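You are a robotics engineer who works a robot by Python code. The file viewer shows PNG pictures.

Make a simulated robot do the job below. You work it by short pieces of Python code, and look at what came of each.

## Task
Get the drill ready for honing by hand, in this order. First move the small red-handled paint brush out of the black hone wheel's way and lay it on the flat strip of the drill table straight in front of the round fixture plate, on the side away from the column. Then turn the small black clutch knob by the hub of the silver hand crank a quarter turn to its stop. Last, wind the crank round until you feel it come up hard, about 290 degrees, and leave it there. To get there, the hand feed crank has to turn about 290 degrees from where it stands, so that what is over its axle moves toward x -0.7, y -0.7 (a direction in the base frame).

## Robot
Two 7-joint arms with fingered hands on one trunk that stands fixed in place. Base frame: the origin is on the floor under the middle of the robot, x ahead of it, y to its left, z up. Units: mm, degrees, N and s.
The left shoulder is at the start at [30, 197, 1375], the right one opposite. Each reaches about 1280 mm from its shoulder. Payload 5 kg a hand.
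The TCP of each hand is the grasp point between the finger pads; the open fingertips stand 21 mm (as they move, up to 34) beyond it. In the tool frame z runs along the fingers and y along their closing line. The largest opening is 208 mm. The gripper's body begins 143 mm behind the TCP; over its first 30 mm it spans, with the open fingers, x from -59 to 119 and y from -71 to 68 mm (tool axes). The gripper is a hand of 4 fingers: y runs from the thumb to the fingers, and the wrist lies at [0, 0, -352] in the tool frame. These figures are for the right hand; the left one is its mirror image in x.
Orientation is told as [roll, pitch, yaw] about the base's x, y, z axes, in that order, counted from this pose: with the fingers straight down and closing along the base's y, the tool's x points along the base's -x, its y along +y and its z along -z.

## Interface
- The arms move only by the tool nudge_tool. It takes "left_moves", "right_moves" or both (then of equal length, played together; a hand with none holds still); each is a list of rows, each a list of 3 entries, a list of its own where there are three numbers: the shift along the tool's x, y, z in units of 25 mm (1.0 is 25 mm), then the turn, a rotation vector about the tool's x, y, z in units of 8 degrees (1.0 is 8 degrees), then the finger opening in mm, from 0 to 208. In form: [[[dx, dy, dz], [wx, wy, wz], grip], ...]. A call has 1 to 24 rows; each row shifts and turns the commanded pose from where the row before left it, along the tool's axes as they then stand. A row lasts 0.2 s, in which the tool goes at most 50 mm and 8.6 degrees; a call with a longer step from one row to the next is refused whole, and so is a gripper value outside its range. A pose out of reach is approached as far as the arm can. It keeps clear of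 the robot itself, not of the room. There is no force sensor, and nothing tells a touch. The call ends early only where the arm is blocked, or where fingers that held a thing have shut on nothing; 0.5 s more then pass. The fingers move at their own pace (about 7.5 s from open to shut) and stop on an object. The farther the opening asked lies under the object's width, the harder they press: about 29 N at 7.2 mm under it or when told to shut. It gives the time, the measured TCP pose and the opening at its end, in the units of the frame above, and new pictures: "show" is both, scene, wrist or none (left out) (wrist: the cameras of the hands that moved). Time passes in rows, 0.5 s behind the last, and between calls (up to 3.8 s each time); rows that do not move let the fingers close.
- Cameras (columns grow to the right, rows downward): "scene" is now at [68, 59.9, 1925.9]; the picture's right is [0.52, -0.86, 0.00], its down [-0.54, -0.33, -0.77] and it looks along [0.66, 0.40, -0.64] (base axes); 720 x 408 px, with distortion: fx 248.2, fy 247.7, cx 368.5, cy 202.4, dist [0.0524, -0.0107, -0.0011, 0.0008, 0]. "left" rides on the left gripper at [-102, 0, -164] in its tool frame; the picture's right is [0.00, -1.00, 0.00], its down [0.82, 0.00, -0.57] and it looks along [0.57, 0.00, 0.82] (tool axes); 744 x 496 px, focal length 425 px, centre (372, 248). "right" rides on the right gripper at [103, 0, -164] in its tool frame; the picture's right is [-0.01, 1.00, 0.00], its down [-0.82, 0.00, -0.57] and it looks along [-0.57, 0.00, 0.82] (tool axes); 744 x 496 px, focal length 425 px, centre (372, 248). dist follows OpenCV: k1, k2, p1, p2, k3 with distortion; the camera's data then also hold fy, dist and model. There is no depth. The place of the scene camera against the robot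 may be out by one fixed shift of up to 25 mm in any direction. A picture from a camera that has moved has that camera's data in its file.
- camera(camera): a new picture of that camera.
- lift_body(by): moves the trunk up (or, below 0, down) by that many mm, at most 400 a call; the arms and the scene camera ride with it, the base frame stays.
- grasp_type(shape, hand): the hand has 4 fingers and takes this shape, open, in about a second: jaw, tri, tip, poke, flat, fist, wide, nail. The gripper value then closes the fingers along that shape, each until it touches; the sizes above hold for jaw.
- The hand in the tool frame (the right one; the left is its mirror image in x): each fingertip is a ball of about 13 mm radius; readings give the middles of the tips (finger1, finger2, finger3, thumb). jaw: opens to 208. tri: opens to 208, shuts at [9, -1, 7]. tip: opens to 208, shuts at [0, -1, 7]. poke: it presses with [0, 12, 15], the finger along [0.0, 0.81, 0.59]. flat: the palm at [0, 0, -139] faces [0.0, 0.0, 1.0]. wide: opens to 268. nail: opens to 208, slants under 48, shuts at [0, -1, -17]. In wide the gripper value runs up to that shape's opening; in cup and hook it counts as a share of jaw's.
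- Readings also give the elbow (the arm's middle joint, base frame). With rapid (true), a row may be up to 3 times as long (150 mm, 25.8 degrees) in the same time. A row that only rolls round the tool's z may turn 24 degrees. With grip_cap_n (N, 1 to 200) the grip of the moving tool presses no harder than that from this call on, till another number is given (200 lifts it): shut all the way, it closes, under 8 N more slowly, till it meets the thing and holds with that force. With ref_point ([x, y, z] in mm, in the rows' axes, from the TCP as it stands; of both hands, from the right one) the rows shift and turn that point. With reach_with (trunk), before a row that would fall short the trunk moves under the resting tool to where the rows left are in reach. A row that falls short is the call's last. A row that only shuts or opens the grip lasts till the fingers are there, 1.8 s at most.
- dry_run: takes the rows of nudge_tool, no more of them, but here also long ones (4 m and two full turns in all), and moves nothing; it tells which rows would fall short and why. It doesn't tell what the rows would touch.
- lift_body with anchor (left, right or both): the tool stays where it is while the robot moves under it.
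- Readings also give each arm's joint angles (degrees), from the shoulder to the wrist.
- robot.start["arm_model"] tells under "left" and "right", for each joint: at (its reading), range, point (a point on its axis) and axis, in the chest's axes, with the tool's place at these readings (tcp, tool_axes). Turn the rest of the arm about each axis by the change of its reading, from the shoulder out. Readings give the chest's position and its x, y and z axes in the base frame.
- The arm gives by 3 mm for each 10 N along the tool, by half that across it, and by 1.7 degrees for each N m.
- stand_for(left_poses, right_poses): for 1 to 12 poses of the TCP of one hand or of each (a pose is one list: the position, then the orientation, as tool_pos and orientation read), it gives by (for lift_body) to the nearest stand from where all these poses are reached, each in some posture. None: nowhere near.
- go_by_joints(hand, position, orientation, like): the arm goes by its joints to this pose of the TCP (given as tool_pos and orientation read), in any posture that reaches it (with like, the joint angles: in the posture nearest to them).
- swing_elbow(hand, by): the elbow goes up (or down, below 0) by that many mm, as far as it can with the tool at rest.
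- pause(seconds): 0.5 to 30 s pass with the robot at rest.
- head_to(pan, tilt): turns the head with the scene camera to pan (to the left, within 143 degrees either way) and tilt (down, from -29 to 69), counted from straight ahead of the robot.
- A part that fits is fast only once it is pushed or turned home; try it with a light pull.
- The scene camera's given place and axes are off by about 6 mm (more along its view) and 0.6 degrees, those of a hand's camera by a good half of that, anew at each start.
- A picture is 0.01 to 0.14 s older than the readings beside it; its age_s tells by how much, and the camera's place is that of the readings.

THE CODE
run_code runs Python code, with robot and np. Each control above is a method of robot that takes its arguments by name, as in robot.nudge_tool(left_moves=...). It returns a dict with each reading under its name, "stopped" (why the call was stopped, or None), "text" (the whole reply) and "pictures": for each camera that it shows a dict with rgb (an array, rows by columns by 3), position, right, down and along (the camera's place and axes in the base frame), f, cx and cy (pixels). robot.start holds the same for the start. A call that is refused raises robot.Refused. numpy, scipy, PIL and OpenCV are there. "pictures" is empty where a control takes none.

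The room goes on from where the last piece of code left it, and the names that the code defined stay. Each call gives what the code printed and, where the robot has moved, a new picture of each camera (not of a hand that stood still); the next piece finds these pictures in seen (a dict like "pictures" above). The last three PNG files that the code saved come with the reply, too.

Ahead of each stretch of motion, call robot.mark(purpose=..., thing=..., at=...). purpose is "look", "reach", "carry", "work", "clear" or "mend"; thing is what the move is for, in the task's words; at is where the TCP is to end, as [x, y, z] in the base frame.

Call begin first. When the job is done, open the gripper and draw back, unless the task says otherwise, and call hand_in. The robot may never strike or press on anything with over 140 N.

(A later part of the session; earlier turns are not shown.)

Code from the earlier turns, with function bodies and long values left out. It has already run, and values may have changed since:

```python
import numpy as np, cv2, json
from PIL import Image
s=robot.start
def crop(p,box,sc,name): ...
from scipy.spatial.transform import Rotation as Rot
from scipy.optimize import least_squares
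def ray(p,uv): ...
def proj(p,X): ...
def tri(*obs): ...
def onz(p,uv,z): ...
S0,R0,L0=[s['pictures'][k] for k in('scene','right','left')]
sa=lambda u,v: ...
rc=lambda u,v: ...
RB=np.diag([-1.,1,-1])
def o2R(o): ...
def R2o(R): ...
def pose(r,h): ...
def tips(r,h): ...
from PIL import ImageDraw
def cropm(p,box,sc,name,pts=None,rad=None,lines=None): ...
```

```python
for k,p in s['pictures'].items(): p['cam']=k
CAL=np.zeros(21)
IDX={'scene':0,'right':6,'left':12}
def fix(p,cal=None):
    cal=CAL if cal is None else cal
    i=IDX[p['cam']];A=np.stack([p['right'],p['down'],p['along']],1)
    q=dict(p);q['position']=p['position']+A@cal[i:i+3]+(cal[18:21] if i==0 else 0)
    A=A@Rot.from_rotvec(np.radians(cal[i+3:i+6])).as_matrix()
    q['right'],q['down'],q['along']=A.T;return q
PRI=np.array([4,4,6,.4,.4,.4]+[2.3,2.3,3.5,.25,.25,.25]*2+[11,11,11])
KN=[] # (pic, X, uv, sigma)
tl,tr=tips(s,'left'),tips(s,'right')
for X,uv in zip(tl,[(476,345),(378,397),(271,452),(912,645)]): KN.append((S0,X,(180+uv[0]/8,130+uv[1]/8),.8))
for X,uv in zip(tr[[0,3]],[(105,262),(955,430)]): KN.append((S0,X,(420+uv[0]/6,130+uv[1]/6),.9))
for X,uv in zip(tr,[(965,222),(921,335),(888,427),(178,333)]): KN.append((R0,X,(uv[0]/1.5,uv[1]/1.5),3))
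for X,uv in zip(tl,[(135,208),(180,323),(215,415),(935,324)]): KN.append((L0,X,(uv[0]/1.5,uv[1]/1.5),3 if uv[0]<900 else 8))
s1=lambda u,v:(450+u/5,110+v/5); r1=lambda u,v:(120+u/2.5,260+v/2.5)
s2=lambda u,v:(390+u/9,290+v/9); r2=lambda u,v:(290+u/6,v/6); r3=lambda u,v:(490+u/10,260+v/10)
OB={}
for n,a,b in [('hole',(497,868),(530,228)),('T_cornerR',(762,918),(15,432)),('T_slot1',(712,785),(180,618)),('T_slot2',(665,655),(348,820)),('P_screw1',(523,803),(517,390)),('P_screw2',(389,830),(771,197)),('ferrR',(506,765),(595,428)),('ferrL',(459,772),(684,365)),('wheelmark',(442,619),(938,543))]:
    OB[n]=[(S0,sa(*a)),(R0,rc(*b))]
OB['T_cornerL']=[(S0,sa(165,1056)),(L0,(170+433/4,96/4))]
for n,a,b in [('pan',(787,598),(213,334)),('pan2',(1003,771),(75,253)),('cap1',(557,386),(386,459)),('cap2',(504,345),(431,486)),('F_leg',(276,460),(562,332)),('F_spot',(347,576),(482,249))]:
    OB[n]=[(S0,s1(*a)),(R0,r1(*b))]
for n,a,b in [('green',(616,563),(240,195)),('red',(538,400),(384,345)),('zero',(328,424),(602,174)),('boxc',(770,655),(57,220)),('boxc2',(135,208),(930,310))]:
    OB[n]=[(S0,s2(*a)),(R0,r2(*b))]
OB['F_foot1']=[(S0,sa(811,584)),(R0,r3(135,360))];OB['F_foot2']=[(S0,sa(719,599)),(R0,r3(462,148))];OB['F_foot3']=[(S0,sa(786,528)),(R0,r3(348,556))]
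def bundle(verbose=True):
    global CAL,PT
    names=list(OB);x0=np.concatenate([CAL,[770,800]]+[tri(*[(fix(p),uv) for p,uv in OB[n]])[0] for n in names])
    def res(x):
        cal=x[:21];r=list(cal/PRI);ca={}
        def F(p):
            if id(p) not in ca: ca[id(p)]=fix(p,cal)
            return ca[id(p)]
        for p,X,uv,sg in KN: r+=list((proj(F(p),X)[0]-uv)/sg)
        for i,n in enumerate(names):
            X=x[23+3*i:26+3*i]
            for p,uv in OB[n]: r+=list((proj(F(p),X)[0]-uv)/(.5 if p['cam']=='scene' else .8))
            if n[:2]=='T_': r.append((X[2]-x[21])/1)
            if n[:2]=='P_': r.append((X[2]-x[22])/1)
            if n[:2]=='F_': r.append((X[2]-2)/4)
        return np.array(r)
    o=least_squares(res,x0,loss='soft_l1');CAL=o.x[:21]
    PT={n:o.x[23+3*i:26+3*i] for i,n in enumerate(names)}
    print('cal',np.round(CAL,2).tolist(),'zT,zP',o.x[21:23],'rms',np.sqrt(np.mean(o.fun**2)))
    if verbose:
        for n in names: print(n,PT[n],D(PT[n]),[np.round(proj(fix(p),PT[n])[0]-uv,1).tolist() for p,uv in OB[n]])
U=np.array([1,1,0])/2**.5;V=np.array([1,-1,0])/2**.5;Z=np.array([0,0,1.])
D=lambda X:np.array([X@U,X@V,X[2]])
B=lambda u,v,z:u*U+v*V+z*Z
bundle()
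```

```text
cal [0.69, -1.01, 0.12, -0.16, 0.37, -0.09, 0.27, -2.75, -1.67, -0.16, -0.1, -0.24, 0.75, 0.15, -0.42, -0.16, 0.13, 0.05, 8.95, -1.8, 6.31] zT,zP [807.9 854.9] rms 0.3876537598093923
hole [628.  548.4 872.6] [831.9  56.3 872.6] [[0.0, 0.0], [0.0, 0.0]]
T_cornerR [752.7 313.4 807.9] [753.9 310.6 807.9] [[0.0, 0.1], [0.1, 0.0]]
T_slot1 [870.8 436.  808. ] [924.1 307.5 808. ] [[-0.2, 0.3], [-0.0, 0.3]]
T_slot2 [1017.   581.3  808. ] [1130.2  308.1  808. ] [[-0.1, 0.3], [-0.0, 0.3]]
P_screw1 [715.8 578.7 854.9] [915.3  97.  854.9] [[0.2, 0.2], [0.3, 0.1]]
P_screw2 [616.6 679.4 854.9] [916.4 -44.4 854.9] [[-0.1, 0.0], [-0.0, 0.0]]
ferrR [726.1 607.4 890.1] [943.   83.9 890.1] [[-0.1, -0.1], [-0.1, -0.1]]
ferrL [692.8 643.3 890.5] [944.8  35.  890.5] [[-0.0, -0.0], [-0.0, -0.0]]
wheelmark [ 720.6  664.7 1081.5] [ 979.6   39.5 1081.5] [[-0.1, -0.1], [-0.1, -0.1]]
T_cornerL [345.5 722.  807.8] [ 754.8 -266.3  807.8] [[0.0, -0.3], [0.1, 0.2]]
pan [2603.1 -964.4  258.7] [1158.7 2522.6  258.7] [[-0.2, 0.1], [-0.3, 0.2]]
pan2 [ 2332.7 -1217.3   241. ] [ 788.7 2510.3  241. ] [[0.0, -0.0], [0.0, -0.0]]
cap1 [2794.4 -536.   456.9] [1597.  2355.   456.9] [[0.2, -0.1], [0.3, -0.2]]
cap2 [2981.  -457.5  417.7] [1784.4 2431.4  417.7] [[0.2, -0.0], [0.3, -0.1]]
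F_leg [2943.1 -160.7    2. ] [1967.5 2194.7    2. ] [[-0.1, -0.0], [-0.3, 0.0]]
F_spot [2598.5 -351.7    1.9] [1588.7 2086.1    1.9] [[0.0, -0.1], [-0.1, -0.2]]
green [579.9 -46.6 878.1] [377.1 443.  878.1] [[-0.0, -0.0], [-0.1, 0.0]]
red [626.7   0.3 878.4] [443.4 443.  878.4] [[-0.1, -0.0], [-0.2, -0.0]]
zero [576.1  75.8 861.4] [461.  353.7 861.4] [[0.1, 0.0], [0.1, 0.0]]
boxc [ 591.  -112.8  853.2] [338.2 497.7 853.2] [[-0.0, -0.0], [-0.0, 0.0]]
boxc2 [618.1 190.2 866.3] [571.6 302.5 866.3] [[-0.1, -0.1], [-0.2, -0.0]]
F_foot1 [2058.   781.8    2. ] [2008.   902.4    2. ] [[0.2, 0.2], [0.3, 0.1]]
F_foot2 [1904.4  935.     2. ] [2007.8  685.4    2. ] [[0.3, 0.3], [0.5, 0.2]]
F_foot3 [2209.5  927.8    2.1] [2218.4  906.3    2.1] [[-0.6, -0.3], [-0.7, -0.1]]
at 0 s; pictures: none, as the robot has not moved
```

```python
S=fix(S0);Rr=fix(R0)
def onpl(p,uv,n,c):
    o,d=ray(p,uv);return o+d*(c-o@n)/(d@n)
sb=lambda u,v:(310+u/10,120+v/10); sc_=lambda u,v:(300+u/12,200+v/12)
print('cam',D(S['position']))
for n,uv in [('plate L',(28,640)),('plate R',(670,600)),('plate front',(350,865)),('plate front dark',(350,888))]: print(n,D(onz(S,sc_(*uv),855)))
for n,uv in [('inner L',(143,630)),('inner R',(552,590)),('inner F',(330,772)),('bristle L',(355,497)),('bristle R',(465,478)),('end',(482,918))]: print(n,D(onz(S,sc_(*uv),872)))
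for n,uv in [('wheel L',(83,290)),('wheel R',(500,265)),('wheel F',(290,440)),('wheel c',(287,240))]: print(n,D(onz(S,sc_(*uv),1081)),D(onz(S,sc_(*uv),1050)))
for n,uv in [('hub',(610,258)),('ball',(778,305)),('knob',(703,262)),('elbow',(700,315)),('red',(628,570)),('tubeL',(235,305)),('cyl end',(620,770))]:
    print(n,[D(onpl(S,sb(*uv),U,u)) for u in (900,1000,1100,1200)])
for n,uv in [('collar',(362,240)),('acorn',(368,240)),('blk',(390,390)),('spindle',(398,430))]:
    print(n,D(onpl(S,sa(*uv),V,24)),[D(onpl(S,sa(*uv),U,u)) for u in (850,900,1000)])
# top-down rectification
def rect(p,z,ur,vr,sc,name=None):
    us=np.arange(ur[1],ur[0],-1/sc);vs=np.arange(vr[0],vr[1],1/sc)
    vv,uu=np.meshgrid(vs,us);X=uu[...,None]*U+vv[...,None]*V+z*Z
    q=proj(p,X.reshape(-1,3)).reshape(*uu.shape,2).astype(np.float32)-.5
    im=cv2.remap(np.asarray(p['rgb']).astype(np.uint8),q[...,0],q[...,1],cv2.INTER_CUBIC)
    im=Image.fromarray(im);d=ImageDraw.Draw(im)
    for u in range(int(np.ceil(ur[0]/50)*50),ur[1],50):
        d.text((0,(ur[1]-u)*sc),str(u),fill=(0,255,255))
        for v in range(int(np.ceil(vr[0]/50)*50),vr[1],50):
            x,y=(v-vr[0])*sc,(ur[1]-u)*sc;d.line([x-3,y,x+3,y],fill=(0,255,255));d.line([x,y-3,x,y+3],fill=(0,255,255));d.text((x,0),str(v),fill=(0,255,255))
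    if name: im.save(name)
    return im
rect(Rr,878,(700,1150),(-200,250),2,'a.png');rect(S,878,(700,1150),(-200,250),2,'b.png');rect(S,808,(600,1350),(-400,450),1.2,'c.png')
print(D(np.array([30,197,1375])),D(np.array([30,-197,1375])),D(pose(s,'left')[0]),D(pose(s,'right')[0]))
```

```text
cam [  96.    14.2 1932.9]
plate L [1019.6 -117.7  855. ]
plate R [972.  168.2 855. ]
plate front [865.5   8.3 855. ]
plate front dark [854.3   6.9 855. ]
inner L [998.3 -65.9 872. ]
inner R [976.7 115.  872. ]
inner F [901.7   5.8 872. ]
bristle L [1053.6   35.4  872. ]
bristle R [1052.9   87.   872. ]
end [815.1  57.5 872. ]
wheel L [1001.2  -61.1 1081. ] [1034.2  -63.8 1050. ]
wheel R [ 975.4  104.2 1081. ] [1007.4  107.5 1050. ]
wheel F [ 899.6   10.7 1081. ] [ 928.9   10.6 1050. ]
wheel c [1010.9   21.6 1081. ] [1044.2   21.9 1050. ]
hub [array([ 900. ,  227.7, 1512. ]), array([1000. ,  254.3, 1459.7]), array([1100. ,  280.8, 1407.3]), array([1200. ,  307.4, 1355. ])]
ball [array([ 900. ,  293.5, 1484.9]), array([1000. ,  328.2, 1429.2]), array([1100. ,  363. , 1373.4]), array([1200. ,  397.7, 1317.7])]
knob [array([ 900. ,  263.2, 1506.2]), array([1000. ,  294.2, 1453.1]), array([1100. ,  325.2, 1400. ]), array([1200. ,  356.2, 1346.9])]
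elbow [array([ 900. ,  262.9, 1484.6]), array([1000. ,  293.8, 1428.8]), array([1100. ,  324.8, 1373. ]), array([1200. ,  355.7, 1317.3])]
red [array([ 900. ,  236.9, 1374.2]), array([1000. ,  264.7, 1304.7]), array([1100. ,  292.4, 1235.2]), array([1200. ,  320.1, 1165.7])]
tubeL [array([ 900. ,   90.2, 1509.9]), array([1000. ,   99.7, 1457.2]), array([1100. ,  109.1, 1404.6]), array([1200. ,  118.6, 1352. ])]
cyl end [array([ 900. ,  235.2, 1271.8]), array([1000. ,  262.7, 1189.5]), array([1100. ,  290.2, 1107.3]), array([1200. ,  317.7, 1025. ])]
collar [1733.6   24.  1107.8] [array([ 850. ,   18.7, 1553. ]), array([ 900. ,   19. , 1527.8]), array([1000. ,   19.6, 1477.4])]
acorn [ 991.    24.  1481.5] [array([ 850. ,   22.5, 1552.6]), array([ 900. ,   23. , 1527.4]), array([1000. ,   24.1, 1476.9])]
blk [1057.9   24.  1299.2] [array([ 850. ,   21.9, 1436.2]), array([ 900. ,   22.4, 1403.3]), array([1000. ,   23.4, 1337.4])]
spindle [ 913.    24.  1356.6] [array([ 850. ,   23.2, 1401.1]), array([ 900. ,   23.8, 1365.8]), array([1000. ,   25. , 1295.2])]
[ 160.5 -118.1 1375. ] [-118.1  160.5 1375. ] [ 640.6 -130.5 1557.8] [ 418.2  360.8 1664.9]
at 0 s; pictures: a.png, b.png, c.png
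```

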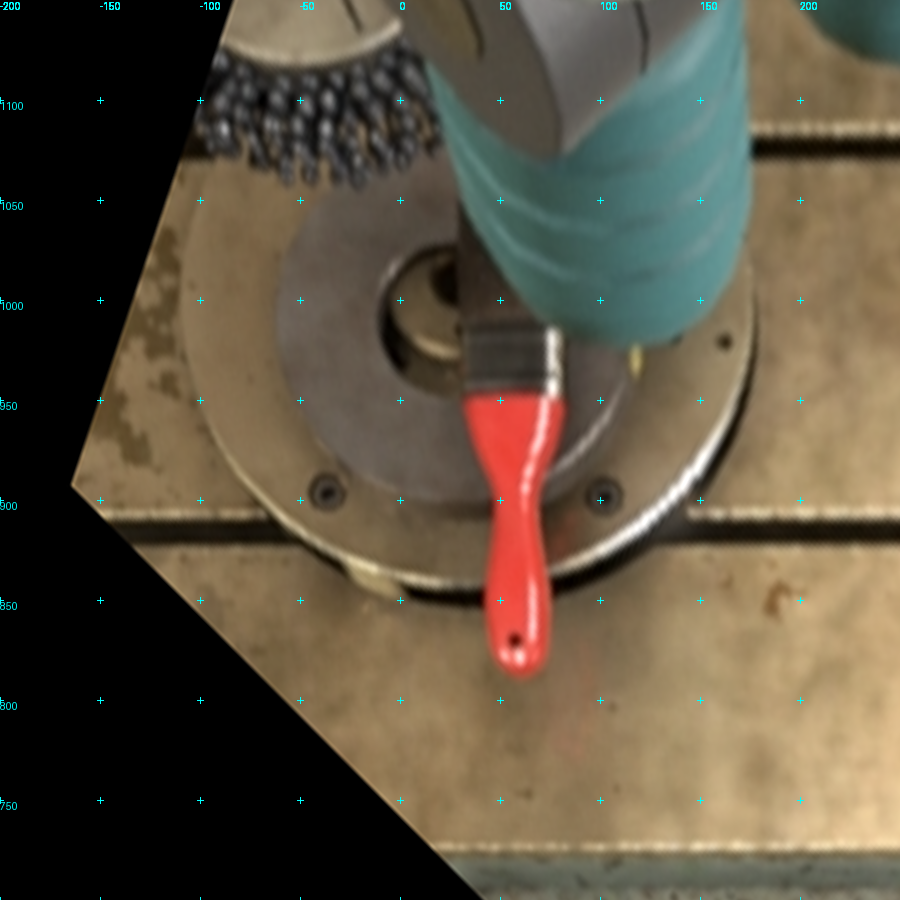

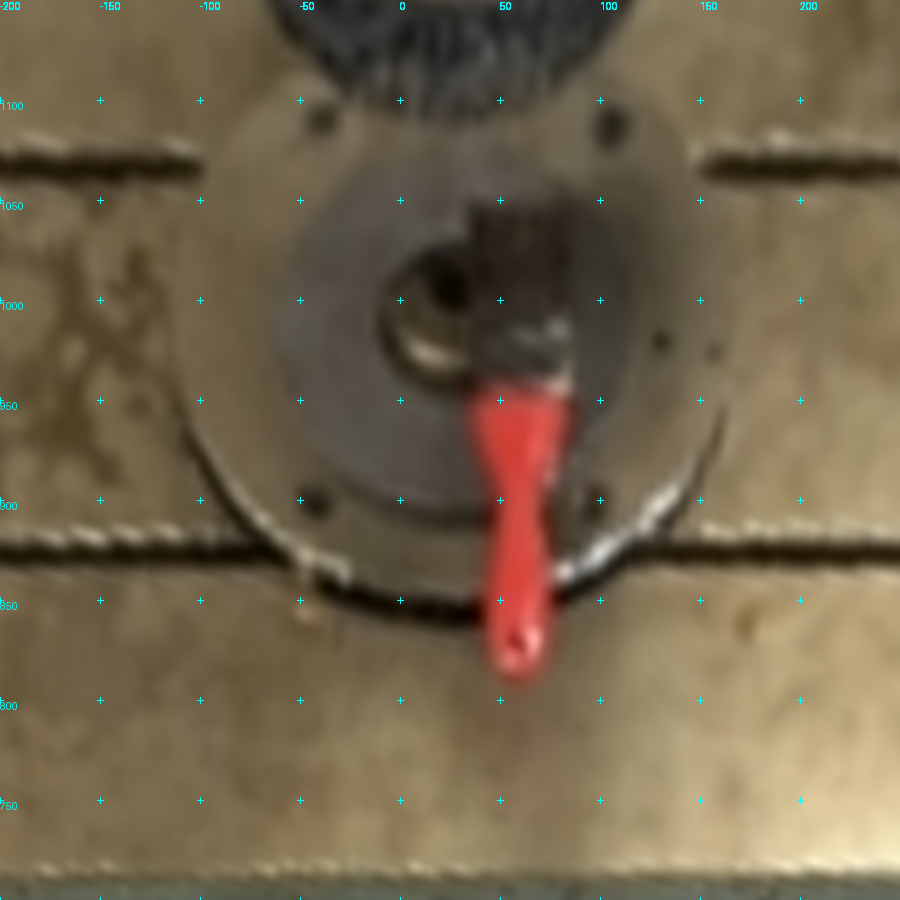

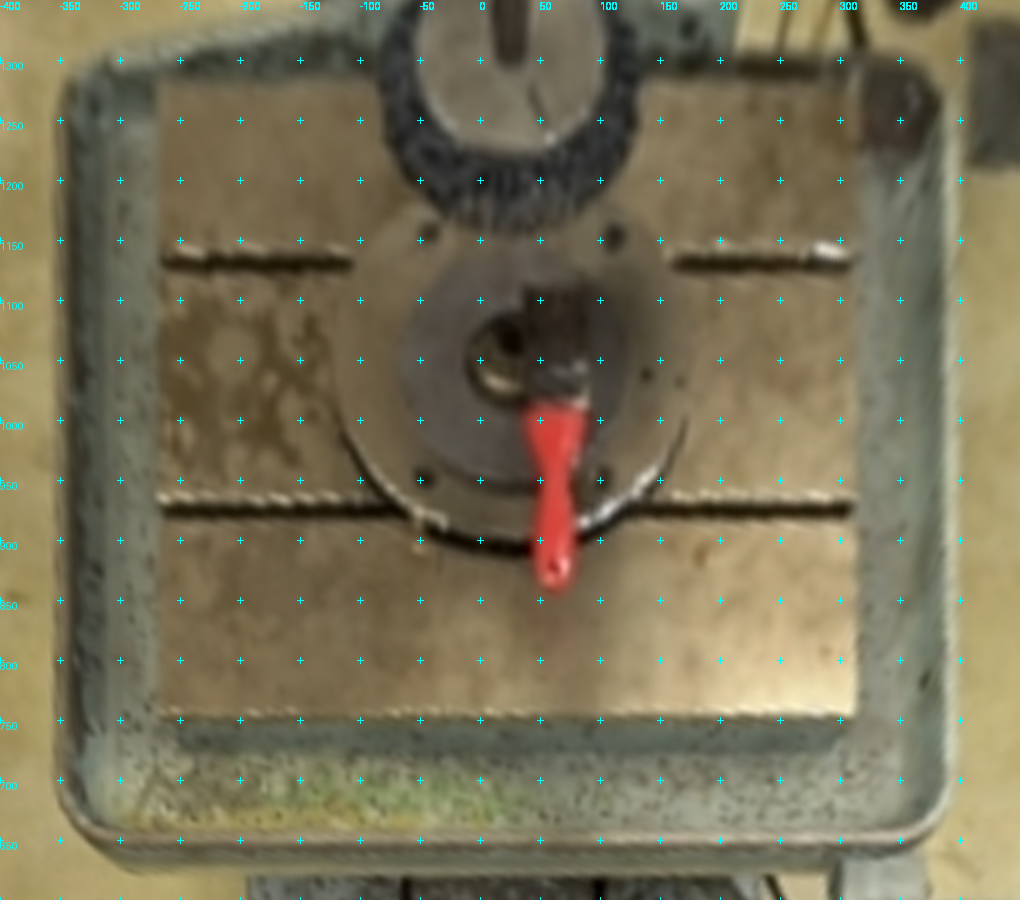

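```python
from scipy.spatial.transform import Slerp
from scipy.interpolate import PchipInterpolator, CubicSpline
def RD(zd,yd):
    z=B(*zd);z/=np.linalg.norm(z);y=B(*yd);y=y-z*(y@z);y/=np.linalg.norm(y);return np.stack([np.cross(y,z),y,z],1)
rot=lambda ax,a:Rot.from_rotvec(np.array(ax,float)*np.radians(a)).as_matrix()
CMD={h:(*pose(s,h),208.) for h in('left','right')}
last=s
def rows_of(h,poses,start=None):
    p,R,g=start or CMD[h];rows=[]
    for q,Q,gg in poses:
        rows.append([(R.T@(q-p)/25).tolist(),(Rot.from_matrix(R.T@Q).as_rotvec(degrees=True)/8).tolist(),float(gg)]);p,R=q,Q
    return rows
def path(h,wps,step=40,ang=7,start=None,ease=True,nmin=1):
    w=[start or CMD[h]]+list(wps)
    c=[max(np.linalg.norm(b[0]-a[0])/step,np.degrees(Rot.from_matrix(a[1].T@b[1]).magnitude())/ang,1e-3) for a,b in zip(w,w[1:])]
    t=np.r_[0,np.cumsum(c)];P=PchipInterpolator(t,np.array([D(a[0]) for a in w]));Sx=Slerp(t,Rot.from_matrix([a[1] for a in w]))
    n=max(nmin,int(np.ceil(t[-1])))
    while True:
        wt=np.ones(n)
        if ease and n>=4: wt[0]=wt[-1]=.5
        ts=np.minimum(np.cumsum(wt)/wt.sum()*t[-1],t[-1])
        out=[(B(*P(x)),Sx(x).as_matrix(),w[min(np.searchsorted(t,x-1e-9),len(w)-1)][2]) for x in ts]
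        r=rows_of(h,out,w[0])
        if max(np.linalg.norm(a[0])*25 for a in r)<=min(49,step*1.2) and max(np.linalg.norm(a[1])*8 for a in r)<=min(8.5,ang*1.2): return out
        n+=1
PICS=[]
def report(r,h):
    p,R=pose(r,h);cp,cR,_=CMD[h]
    print(h,'t',r['clock'],'stopped',r['stopped'],'D',D(p),'err',D(p-cp),'rot err',D(Rot.from_matrix(R@cR.T).as_rotvec(degrees=True)),'grip',r[h+'_grip_width'],'\n  q',r[h+'_joint angles'],'elbow',D(np.array(r[h+'_elbow'])),'chest',r['chest position'],'\n  tips',r[h+'_fingertips'])
def go(h,poses,show=None,**kw):
    global last
    for i in range(0,len(poses),24):
        ch=poses[i:i+24];a={h+'_moves':rows_of(h,ch)}
        if show and i+24>=len(poses): a['show']=show
        r=robot.nudge_tool(**a,**kw);CMD[h]=ch[-1];last=r;report(r,h)
        for k,p in r['pictures'].items(): p['cam']=k
        if r['stopped']: print(r['text']);break
    return r
def dry(h,poses,start=None):
    return robot.dry_run(**{h+'_moves':rows_of(h,poses,start)})['text']
def grab():
    for k,p in seen.items(): p['cam']=k
    return seen
AM=s['arm_model']
def fk(h,q,r=None,dz=0):
    r=r or last;m=AM[h];R=np.eye(3);t=np.zeros(3);pts=[]
    for i in range(7):
        a=np.array(m['axis'][i]);a/=np.linalg.norm(a);p=np.array(m['point'][i]);pts.append(R@p+t)
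        Q=rot(a,q[i]-m['at'][i]);t=t+R@(p-Q@p);R=R@Q
    C=np.array(r['chest axes']).T;c=np.array(r['chest position'])+dz*Z
    return C@(R@np.array(m['tcp'])+t)+c,C@R@np.array(m['tool_axes']).T,np.array(pts)@C.T+c
def ik(h,p,R,q0,dz=0,w=.05):
    rg=np.array(AM[h]['range']);q0=np.clip(q0,rg[:,0]+.1,rg[:,1]-.1)
    def f(q):
        a,b,_=fk(h,q,dz=dz);return np.r_[a-p,5*Rot.from_matrix(b@R.T).as_rotvec(degrees=True),w*(q-q0)]
    o=least_squares(f,q0,bounds=(rg[:,0],rg[:,1]));return o.x,np.linalg.norm(o.fun[:6])
print(fk('right',s['right_joint angles'])[0])
tn=lambda a:np.tan(np.radians(a))
Rg=RD((tn(7),0,-1),(0,-1,0))
W1=(B(500,330,1590),RD((tn(12),0,-1),(0,-1,0)),170)
W2=(B(660,130,1200),RD((tn(10),0,-1),(0,-1,0)),75)
W3=(B(800,58,980),Rg,75)
W4=(B(866,58,883),Rg,75)
for sg in (1,-1):
    Wp=(B(803,24+sg*65,830),rot(Z,90*sg)@Rg,75)
    print(dry('right',[W1,W2,W3,W4,Wp]))
    q=np.array(s['right_joint angles'])
    for Wk in [W1,W2,W3,W4,Wp]:
        q,e=ik('right',Wk[0],Wk[1],q);print(q,round(e,1),D(fk('right',q)[2][3]))
```

```text
[ 547.2   38.4 1668.2]
right hand would fall short: row 4, 5 (row 4: the arm is stretched; short by 48.0 mm and 0.0 degrees; the last pose is in reach with the trunk moved by -100.0 mm; with reach_with the robot looks for a place from which the rows are in reach)
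right fingertips at the last pose, as now bent (base frame): [[576.0, 397.0, 819.0], [550.0, 423.0, 823.0], [524.0, 449.0, 828.0], [716.0, 589.0, 827.0]]
[-26.   24.3  23.   71.1 -23.2  89.2 -88.3] 0.0 [   1.1  326.4 1809.7]
[-38.6  52.1  15.7  84.9 -32.8  54.3 -65.4] 0.0 [ 209.7  267.1 1710. ]
[-43.6  87.3  14.3  45.7 -33.4  59.6 -70.3] 0.1 [ 352.6  170.4 1473.4]
[-45.7 109.2  15.7  10.9 -31.8  66.1 -80.5] 21.2 [ 354.4  108.9 1301.1]
[ -35.   112.5   57.4   14.9  -70.3   73.2 -172. ] 11.6 [ 353.   161.1 1278.4]
right hand would fall short: row 4, 5 (row 4: the arm is stretched; short by 48.0 mm and 0.0 degrees; no clear posture reaches the last pose from here; it does with the tool turned by [30.0, 0.0, 3.0] degrees about the base axes; with reach_with the robot looks for a place from which the rows are in reach)
right fingertips at the last pose, as now bent (base frame): [[598.0, 703.0, 819.0], [623.0, 677.0, 824.0], [649.0, 651.0, 829.0], [457.0, 512.0, 826.0]]
[-26.   24.3  23.   71.1 -23.2  89.2 -88.3] 0.0 [   1.1  326.4 1809.7]
[-38.6  52.1  15.7  84.9 -32.8  54.3 -65.4] 0.0 [ 209.7  267.1 1710. ]
[-43.6  87.3  14.3  45.7 -33.4  59.6 -70.3] 0.1 [ 352.6  170.4 1473.4]
[-45.7 109.2  15.7  10.9 -31.8  66.1 -80.5] 21.2 [ 354.4  108.9 1301.1]
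[-54.8 113.9   9.3  10.7 -28.8  70.3  18.8] 30.7 [ 336.9   39.8 1275.4]
at 0 s; pictures: scene
```

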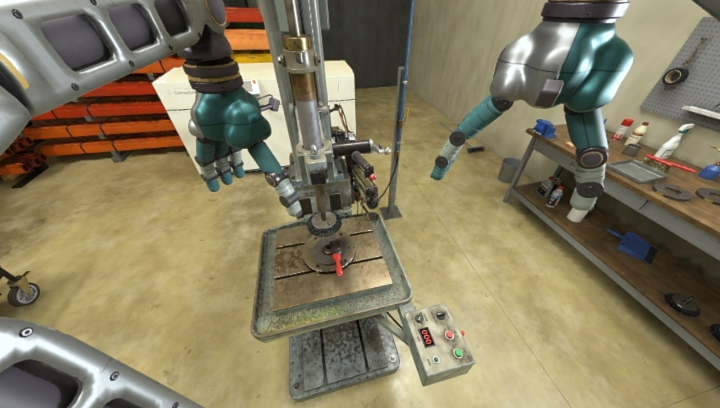

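```python
Rg=RD((tn(7),0,-1),(0,1,0))
Rm=rot(Z,-65)@CMD['left'][1]
W1=(B(690,-50,1320),Rm,75)
W2=(B(790,52,1030),Rg,75)
W4=(B(866,58,883),Rg,75)
for sg in (1,-1):
    Wp=(B(803,24+sg*65,830),rot(Z,90*sg)@Rg,75)
    print(dry('left',[W1,W2,W4,Wp]))
    q=np.array(s['left_joint angles'])
    for Wk in [W1,W2,W4,Wp]:
        q,e=ik('left',Wk[0],Wk[1],q);print(q,round(e,1),D(fk('left',q)[2][3]))
print(len(path('left',[W1,W2])))
```

```text
every row is in reach
left fingertips at the last pose, as now bent (base frame): [[740.0, 562.0, 821.0], [714.0, 588.0, 825.0], [688.0, 614.0, 830.0], [547.0, 420.0, 826.0]]
[ 27.7  -0.9   2.1 108.  -20.1  65.4   6.6] 0.1 [ 309.8 -222.4 1820.1]
[ 34.2  29.1   9.  108.1 -45.2  35.  -36.9] 0.0 [ 515.2 -151.7 1698.1]
[ 36.3  47.5   6.1  92.3 -48.2  30.7 -38.6] 0.0 [ 598.9 -117.6 1572.7]
[ 15.1  56.3 -18.2  89.1 -18.8  31.4  36.9] 0.1 [ 583.3   28.1 1550.7]
every row is in reach
left fingertips at the last pose, as now bent (base frame): [[432.0, 539.0, 820.0], [458.0, 513.0, 824.0], [484.0, 487.0, 829.0], [625.0, 681.0, 827.0]]
[ 27.7  -0.9   2.1 108.  -20.1  65.4   6.6] 0.1 [ 309.8 -222.4 1820.1]
[ 34.2  29.1   9.  108.1 -45.2  35.  -36.9] 0.0 [ 515.2 -151.7 1698.1]
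[ 36.3  47.5   6.1  92.3 -48.2  30.7 -38.6] 0.0 [ 598.9 -117.6 1572.7]
[  65.5   51.    29.7   97.5  -59.1   34.1 -134.7] 0.1 [ 589.6 -288.5 1510.3]
20
at 0 s; pictures: scene
```

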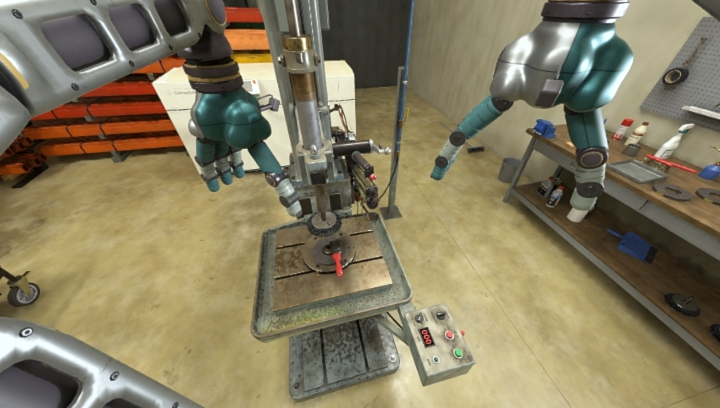

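```python
W1=(B(680,-50,1310),Rm,80)
W2=(B(785,54,1000),Rg,80)
robot.mark(purpose='reach',thing='red-handled paint brush',at=W4[0].tolist())
r=go('left',path('left',[W1,W2],ang=6))
```

```text
left t 5.8 stopped None D [ 785.9   53.7 1003.2] err [ 0.9 -0.3  3.2] rot err [-0.2 -0.  -0.1] grip 80.1 
  q [26.6, 30.5, -1.4, 109.1, -40.0, 29.7, -40.3] elbow [ 516.5 -121.5 1700.1] chest [3.5, 1.9, 1374.0] 
  tips [[-36.6, 53.5, 7.5], [-0.1, 53.1, 8.2], [36.8, 53.4, 8.1], [-0.3, -55.3, 6.7]]
at 6 s; pictures: scene, left
```

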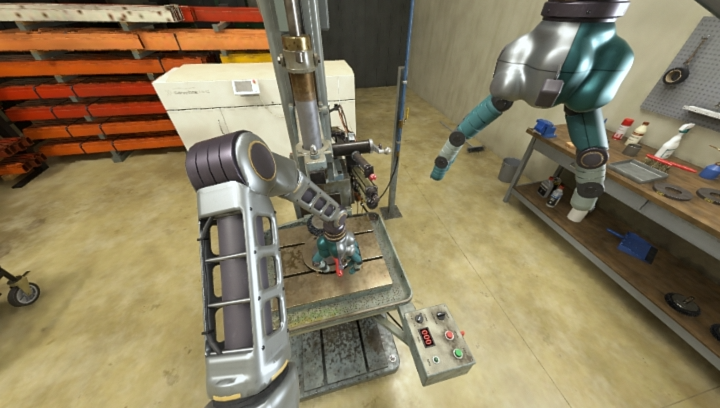

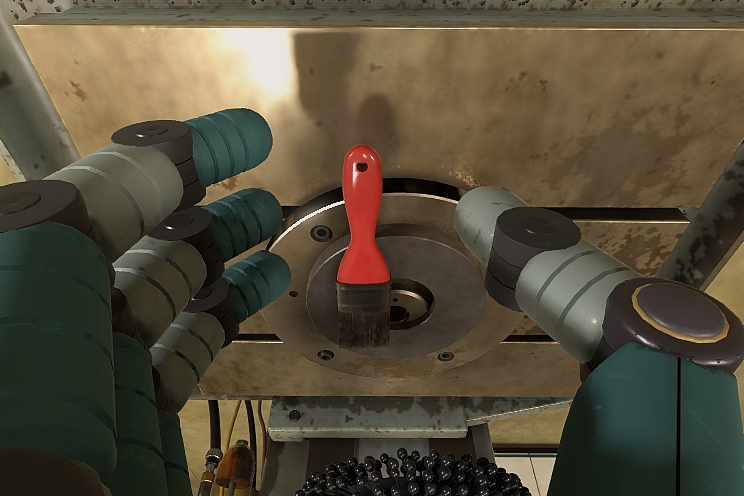

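```python
g=grab();L1,S1=g['left'],g['scene'];r1_=r
crop(L1,(260,130,500,390),4.5,'a.png')
cropm(fix(L1),(0,0,744,496),1.8,'b.png',np.array([PT[n] for n in ['hole','T_cornerR','T_slot1','T_slot2','P_screw1','P_screw2','ferrR','ferrL']]))
crop(S1,(270,130,400,300),7,'c.png')
```

```text
at 6 s; pictures: a.png, b.png, c.png
```

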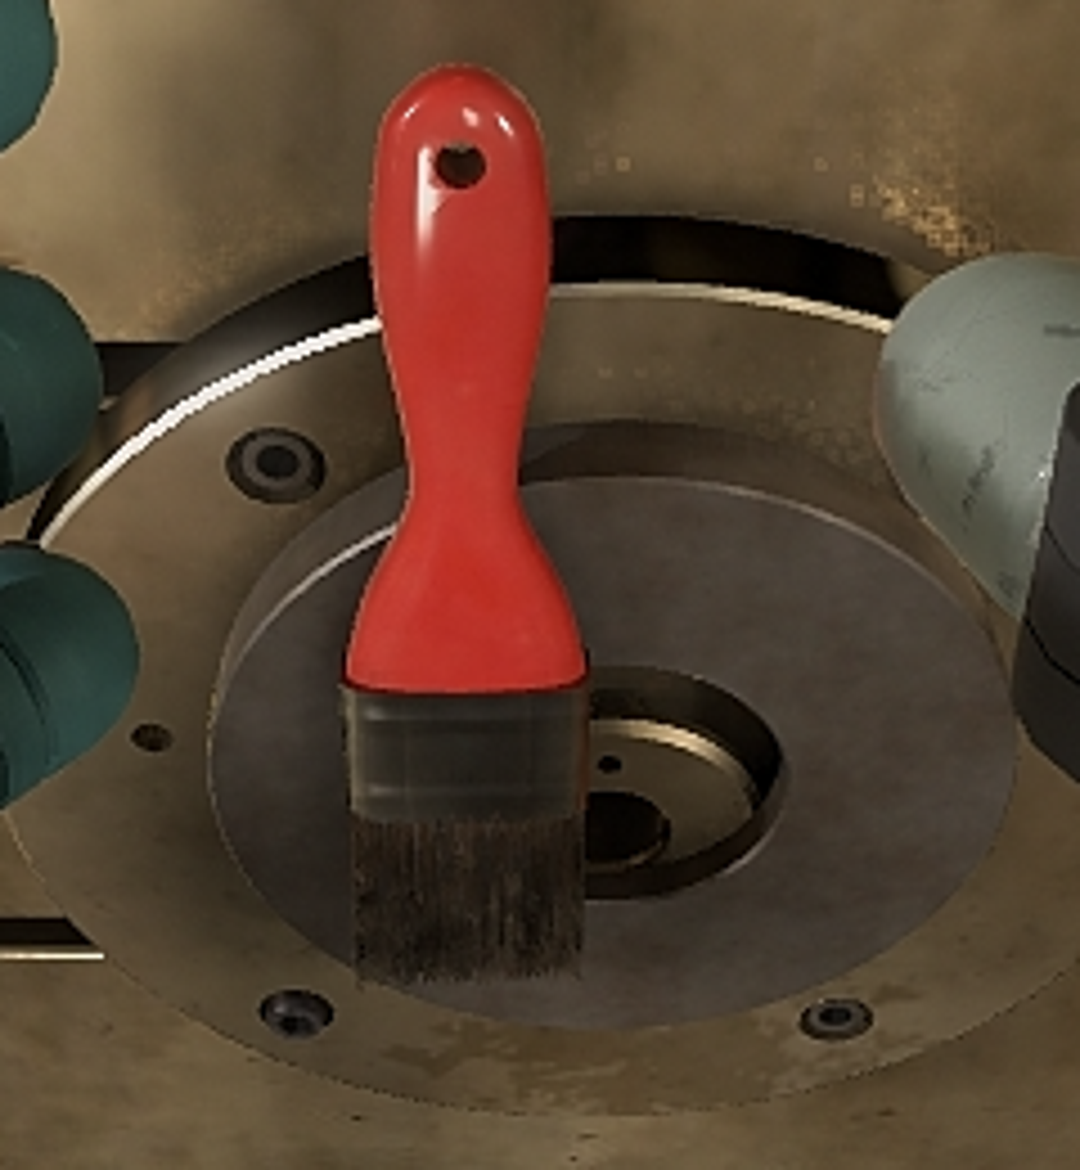

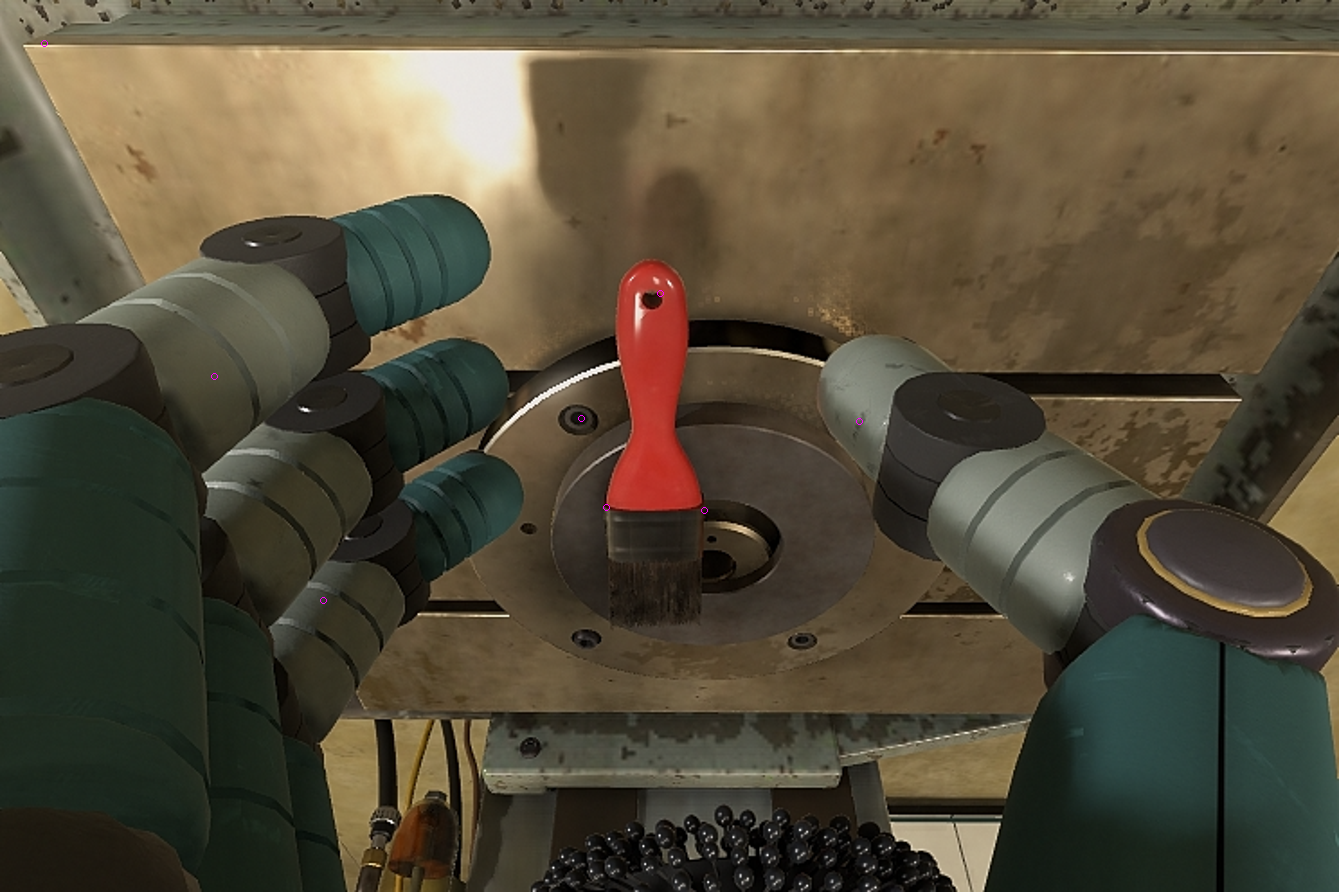

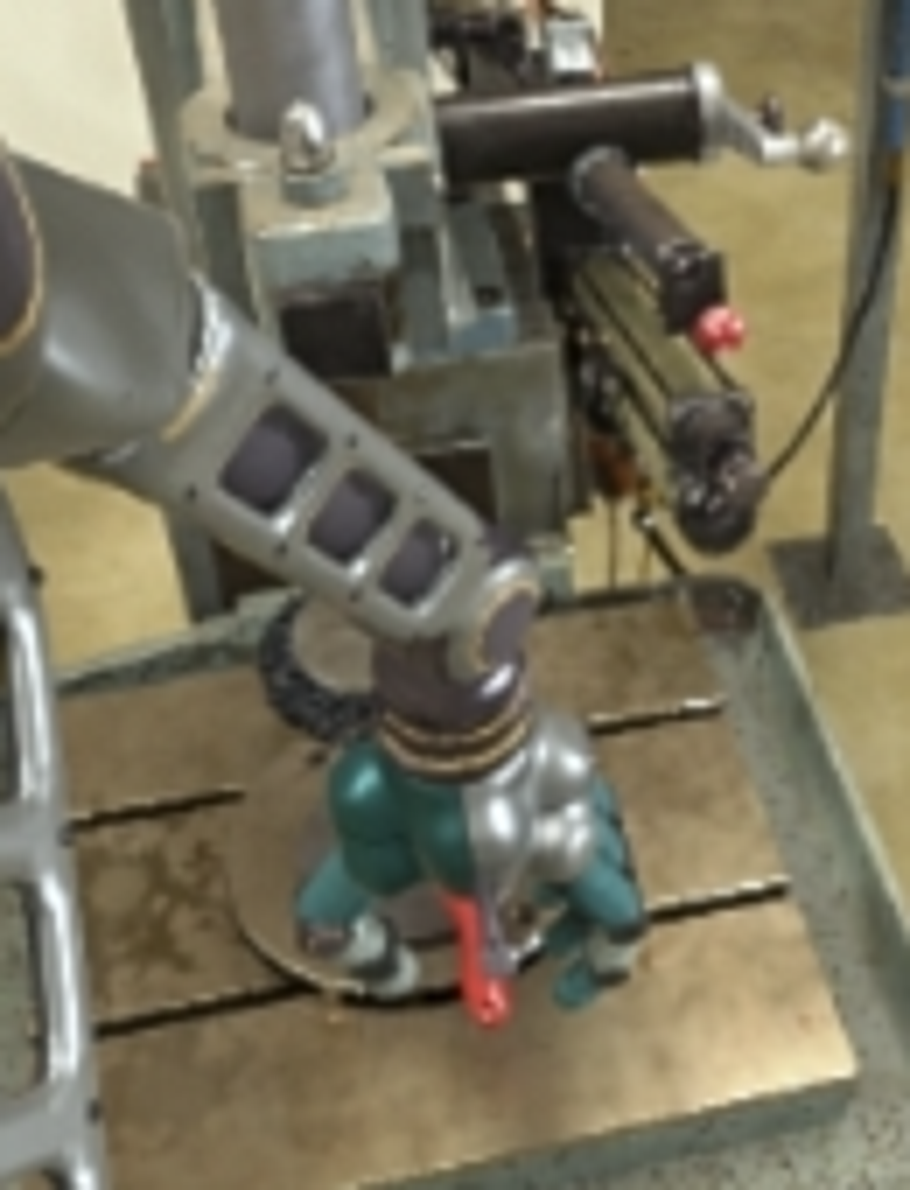

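```python
la=lambda u,v:(260+u/4.5,130+v/4.5); lb=lambda u,v:(u/1.8,v/1.8)
OB['hole'].append((L1,la(460,166)));OB['P_screw1'].append((L1,la(276,465)));OB['T_cornerR'].append((L1,lb(24,45)))
OB['ferrR'].append((L1,la(345,682)));OB['ferrL'].append((L1,la(586,680)))
OB['P_screw3']=[(S0,sc_(491,409)),(L1,la(297,1013))];OB['P_screw4']=[(S0,sc_(184,460)),(L1,la(836,1018))]
OB['P_h']=[(S0,sc_(586,570)),(L1,la(151,738))]
OB['T_slot1L']=[(S0,sa(174,886)),(L1,lb(1241,400))]
OB['brL']=[(S0,sc_(355,497)),(L1,la(582,980))];OB['brR']=[(S0,sc_(462,480)),(L1,la(357,982))]
OB['T_rust']=[(R0,rc(328,436)),(L1,lb(330,280))]; del OB['T_rust']
OB['T_rust2']=[(R0,rc(99,459)),(L1,lb(146,168))]
for X,uv in zip(tips(r1_,'left'),[(441,243),(465,382),(486,487)]): KN.append((L1,X,lb(*uv),3))
bundle()
Lf=fix(L1)
for z in (865,870,875,880):
    print(z,[D(onz(Lf,la(*uv),z)) for uv in [(210,770),(1019,745),(640,478),(610,1030)]])
print('plate',[D(onz(Lf,la(*uv),853)) for uv in [(640,290),(600,1115)]], 'lower edge',D(onpl(Lf,la(640,216),U,866)),'disc foot',D(onz(Lf,la(640,420),853)))
for z in (880,886): print('brush',[D(onz(Lf,la(*uv),z)) for uv in [(460,63),(371,220),(551,220),(410,480),(518,480),(345,680),(586,680)]])
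print('wheel',D(onz(Lf,lb(724,808),1045)))
p,R=pose(r1_,'left')
# finger joints on planes x=-37-14 (finger), x=-16 (thumb)
for n,uv,x in [('DIP',(272,237),-51),('PIP',(20,365),-52),('tIP',(968,404),-15),('tMP',(1222,562),-19)]:
    print(n,R.T@(onpl(Lf,lb(*uv),R[:,0],p@R[:,0]+x)-p))
```

```text
cal [0.62, -0.91, 0.11, 0.01, 0.44, -0.14, 0.39, -3.39, -1.47, -0.36, -0.11, -0.2, 0.21, 0.85, -0.4, -0.2, 0.15, 0.21, 7.67, -1.65, 5.49] zT,zP [817.1 853. ] rms 0.4620137509836081
hole [630.4 545.5 880.3] [831.5  60.1 880.3] [[0.4, -0.5], [0.3, 0.4], [0.2, -0.3]]
T_cornerR [752.7 311.3 817.1] [752.4 312.1 817.1] [[0.3, -0.3], [0.1, -0.2], [0.1, -0.0]]
T_slot1 [870.  433.2 817.1] [921.5 308.9 817.1] [[0.1, 0.1], [0.1, 0.1]]
T_slot2 [1015.5  577.6  817.1] [1126.5  309.7  817.1] [[0.1, 0.1], [0.1, 0.1]]
P_screw1 [719.8 579.4 853.1] [918.7  99.3 853.1] [[0.4, 0.2], [-0.1, 0.1], [0.2, 0.1]]
P_screw2 [620.3 681.  853.1] [920.2 -42.9 853.1] [[-0.0, 0.1], [-0.0, 0.1]]
ferrR [730.8 610.5 885.9] [948.5  85.  885.9] [[-0.2, 0.0], [-0.1, -0.0], [-0.0, 0.0]]
ferrL [698.4 647.9 882.4] [952.   35.8 882.4] [[-0.1, 0.3], [-0.6, 0.1], [0.1, 0.2]]
wheelmark [ 723.7  666.1 1080.6] [ 982.8   40.7 1080.6] [[-0.1, -0.1], [-0.1, -0.1]]
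T_cornerL [345.9 718.8 816.9] [ 752.9 -263.7  816.9] [[-0.2, -0.5], [0.4, 0.1]]
pan [2607.4 -965.3  265.1] [1161.2 2526.3  265.1] [[-0.2, 0.1], [-0.3, 0.2]]
pan2 [ 2337.6 -1218.6   246. ] [ 791.3 2514.6  246. ] [[0.0, -0.0], [0.0, -0.0]]
cap1 [2796.3 -536.4  465.3] [1598.  2356.6  465.3] [[0.2, -0.1], [0.3, -0.2]]
cap2 [2983.3 -458.2  426.5] [1785.5 2433.5  426.5] [[0.2, -0.0], [0.4, -0.1]]
F_leg [2959.7 -162.4    2. ] [1978.  2207.7    2. ] [[-0.1, -0.0], [-0.2, 0.1]]
F_spot [2612.1 -353.8    1.9] [1596.9 2097.2    1.9] [[0.0, -0.1], [-0.0, -0.2]]
green [582.8 -46.5 876.6] [379.2 445.  876.6] [[-0.1, -0.0], [-0.1, 0.0]]
red [629.8   0.4 877.1] [445.6 445.  877.1] [[-0.1, -0.0], [-0.2, -0.0]]
zero [579.2  76.1 859.9] [463.3 355.7 859.9] [[0.0, 0.0], [0.1, 0.0]]
boxc [ 594.1 -112.8  851.7] [340.3 499.9 851.7] [[-0.0, -0.0], [-0.1, 0.0]]
boxc2 [621.3 190.7 864.9] [574.2 304.5 864.9] [[-0.1, -0.1], [-0.2, -0.0]]
F_foot1 [2068.9  783.5    2. ] [2016.9  908.9    2. ] [[0.2, 0.2], [0.3, 0.1]]
F_foot2 [1914.5  937.1    2. ] [2016.3  691.1    2. ] [[0.3, 0.3], [0.5, 0.2]]
F_foot3 [2221.4  930.1    2.1] [2228.5  913.1    2.1] [[-0.6, -0.3], [-0.7, -0.1]]
P_screw3 [865.1 710.9 853. ] [1114.4  109.   853. ] [[-0.0, 0.1], [-0.0, 0.0]]
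P_screw4 [762.2 817.3 853. ] [1116.9  -38.9  853. ] [[0.1, 0.0], [0.0, 0.0]]
P_h [804.4 613.  853. ] [1002.2  135.3  853. ] [[-0.1, 0.2], [-0.0, 0.1]]
T_slot1L [470.5 850.  817.4] [ 933.7 -268.3  817.4] [[-1.2, 0.1], [-0.3, -0.1]]
brL [753.1 703.5 901. ] [1030.    35.1  901. ] [[-0.2, 0.1], [-0.1, 0.0]]
brR [785.5 664.9 904.5] [1025.6   85.3  904.5] [[0.1, -0.0], [0.0, 0.0]]
T_rust2 [769.7 365.  817. ] [802.4 286.2 817. ] [[0.5, 0.2], [-0.1, -0.1]]
865 [array([999.7, 119.9, 865. ]), array([991.2, -63.8, 865. ]), array([912. ,  25.8, 865. ]), array([1104.4,   24.3,  865. ])]
870 [array([993.9, 118.8, 870. ]), array([985.6, -61.8, 870. ]), array([907.7,  26.3, 870. ]), array([1096.8,   24.8,  870. ])]
875 [array([988.1, 117.6, 875. ]), array([980. , -59.7, 875. ]), array([903.5,  26.8, 875. ]), array([1089.2,   25.3,  875. ])]
880 [array([982.4, 116.5, 880. ]), array([974.3, -57.7, 880. ]), array([899.2,  27.3, 880. ]), array([1081.6,   25.8,  880. ])]
plate [array([875.3,  27. , 853. ]), array([1166.3,   24.3,  853. ])] lower edge [866.   26.8 841.8] disc foot [906.9  25.4 853. ]
brush [array([813.3,  60. , 880. ]), array([842.4,  75.3, 880. ]), array([842.3,  45.1, 880. ]), array([899.7,  70.5, 880. ]), array([899.7,  50.2, 880. ]), array([954.1,  85.7, 880. ]), array([954.1,  35.8, 880. ])]
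brush [array([810.1,  59.8, 886. ]), array([838.5,  74.8, 886. ]), array([838.5,  45.3, 886. ]), array([894.6,  70.2, 886. ]), array([894.6,  50.3, 886. ]), array([947.8,  85. , 886. ]), array([947.8,  36.2, 886. ])]
wheel [ 926.    35.1 1045. ]
DIP [-51.   73.1 -26.2]
PIP [-52.   84.2 -76.4]
tIP [-15.  -63.3 -26.4]
tMP [-19.  -84.3 -78.6]
at 6 s; pictures: none, as the robot has not moved
```

```python
def sync(h): CMD[h]=(*pose(last,h),CMD[h][2])
sync('left')
Rg=RD((tn(6),0,-1),(0,1,0))
W3=(B(852,60.5,930),Rg,52);W4=(B(865,60.5,887),Rg,52)
robot.mark(purpose='reach',thing='red-handled paint brush',at=W4[0].tolist())
r=go('left',path('left',[W3,W4],step=22))
```

```text
left t 7.8 stopped None D [867.3  63.  886.7] err [ 2.3  2.5 -0.3] rot err [0.1 0.3 0. ] grip 51.4 
  q [31.8, 46.6, 0.2, 92.4, -39.9, 29.5, -44.2] elbow [ 589.2  -92.8 1584.6] chest [3.9, 2.0, 1374.2] 
  tips [[-37.1, 38.4, 8.8], [0.4, 37.9, 8.6], [37.0, 37.9, 8.6], [-0.7, -40.9, 5.8]]
at 8 s; pictures: scene, left
```

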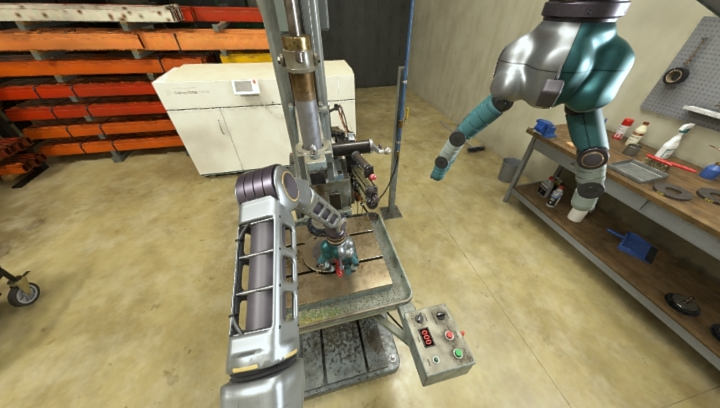

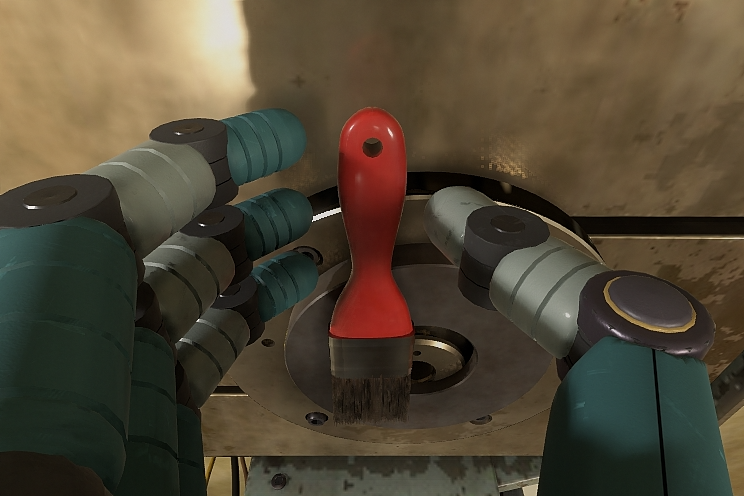

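```python
g=grab();L2=g['left'];r2_=r
def redmask(p):
    a=np.asarray(p['rgb']).astype(float);return (a[...,0]>1.9*a[...,1])&(a[...,0]>60)
for p_ in (L1,L2):
    m=redmask(p_).astype(np.uint8);cs,_=cv2.findContours(m,cv2.RETR_EXTERNAL,cv2.CHAIN_APPROX_NONE);c=max(cs,key=cv2.contourArea)[:,0]+.5
    for z in (872,878,884):
        X=np.array([D(onz(fix(p_),uv,z)) for uv in c]);h_=X[X[:,0]<870];n_=X[(X[:,0]>895)&(X[:,0]<903)]
        print(z,'end',X[:,0].min().round(1),'ferr',X[:,0].max().round(1),'v',h_[:,1].min().round(1),h_[:,1].max().round(1),'w',np.ptp(h_[:,1]).round(1))
print(D(tri((fix(L1),la(460,166)),(fix(L2),(373,148)))[0]))
print([D(t) for t in tips(r,'left')])
crop(L2,(230,90,510,440),3.3,'a.png')
```

```text
872 end 818.0 ferr 967.3 v 44.6 76.4 w 31.8
878 end 814.7 ferr 960.9 v 44.8 75.9 w 31.1
884 end 811.5 ferr 954.5 v 45.0 75.4 w 30.4
872 end 818.0 ferr 970.4 v 44.6 75.2 w 30.6
878 end 815.4 ferr 962.4 v 45.2 74.7 w 29.5
884 end 812.8 ferr 954.3 v 45.8 74.2 w 28.4
[826.4  60.  889.2]
[array([831.4, 101.4, 873.8]), array([868.6, 100.9, 878.1]), array([905. , 100.9, 882.1]), array([867.2,  22.1, 880.9])]
at 8 s; pictures: a.png
```

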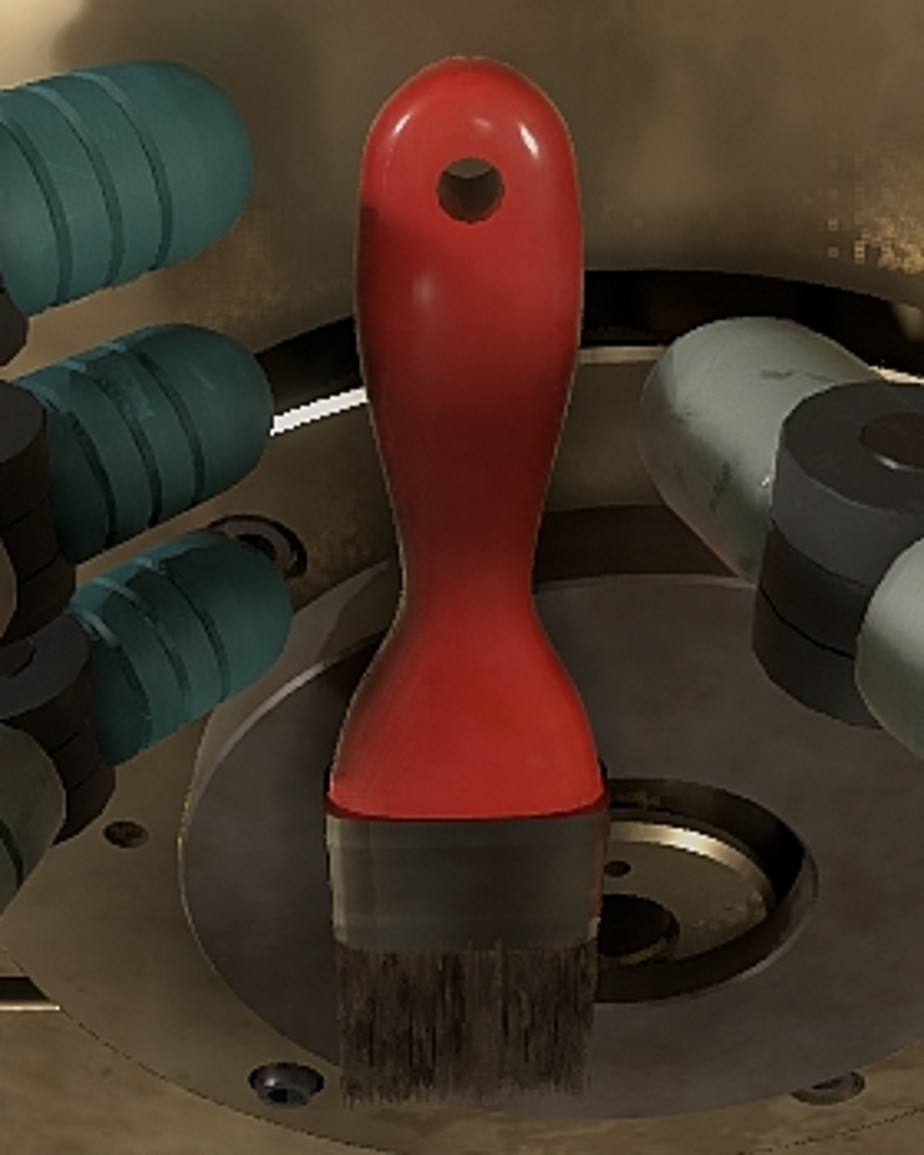

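```python
sync('left');p,R,_=CMD['left']
p=p+B(0,-1.5,1)
r=go('left',[(p,R,40),(p,R,0),(p,R,0),(p,R,0)],grip_cap_n=18)
```

```text
left t 11.0 stopped None D [865.8  59.1 888.4] err [-1.5 -2.4  0.7] rot err [-0.1 -0.2 -0. ] grip 19.6 
  q [32.1, 46.4, 0.4, 92.6, -39.8, 29.6, -44.6] elbow [ 591.1  -96.3 1588.4] chest [4.0, 2.3, 1374.1] 
  tips [[-36.8, 18.4, 7.0], [0.0, 23.5, 9.3], [36.9, 19.4, 8.8], [0.5, -27.8, 5.8]]
at 11 s; pictures: scene, left
```

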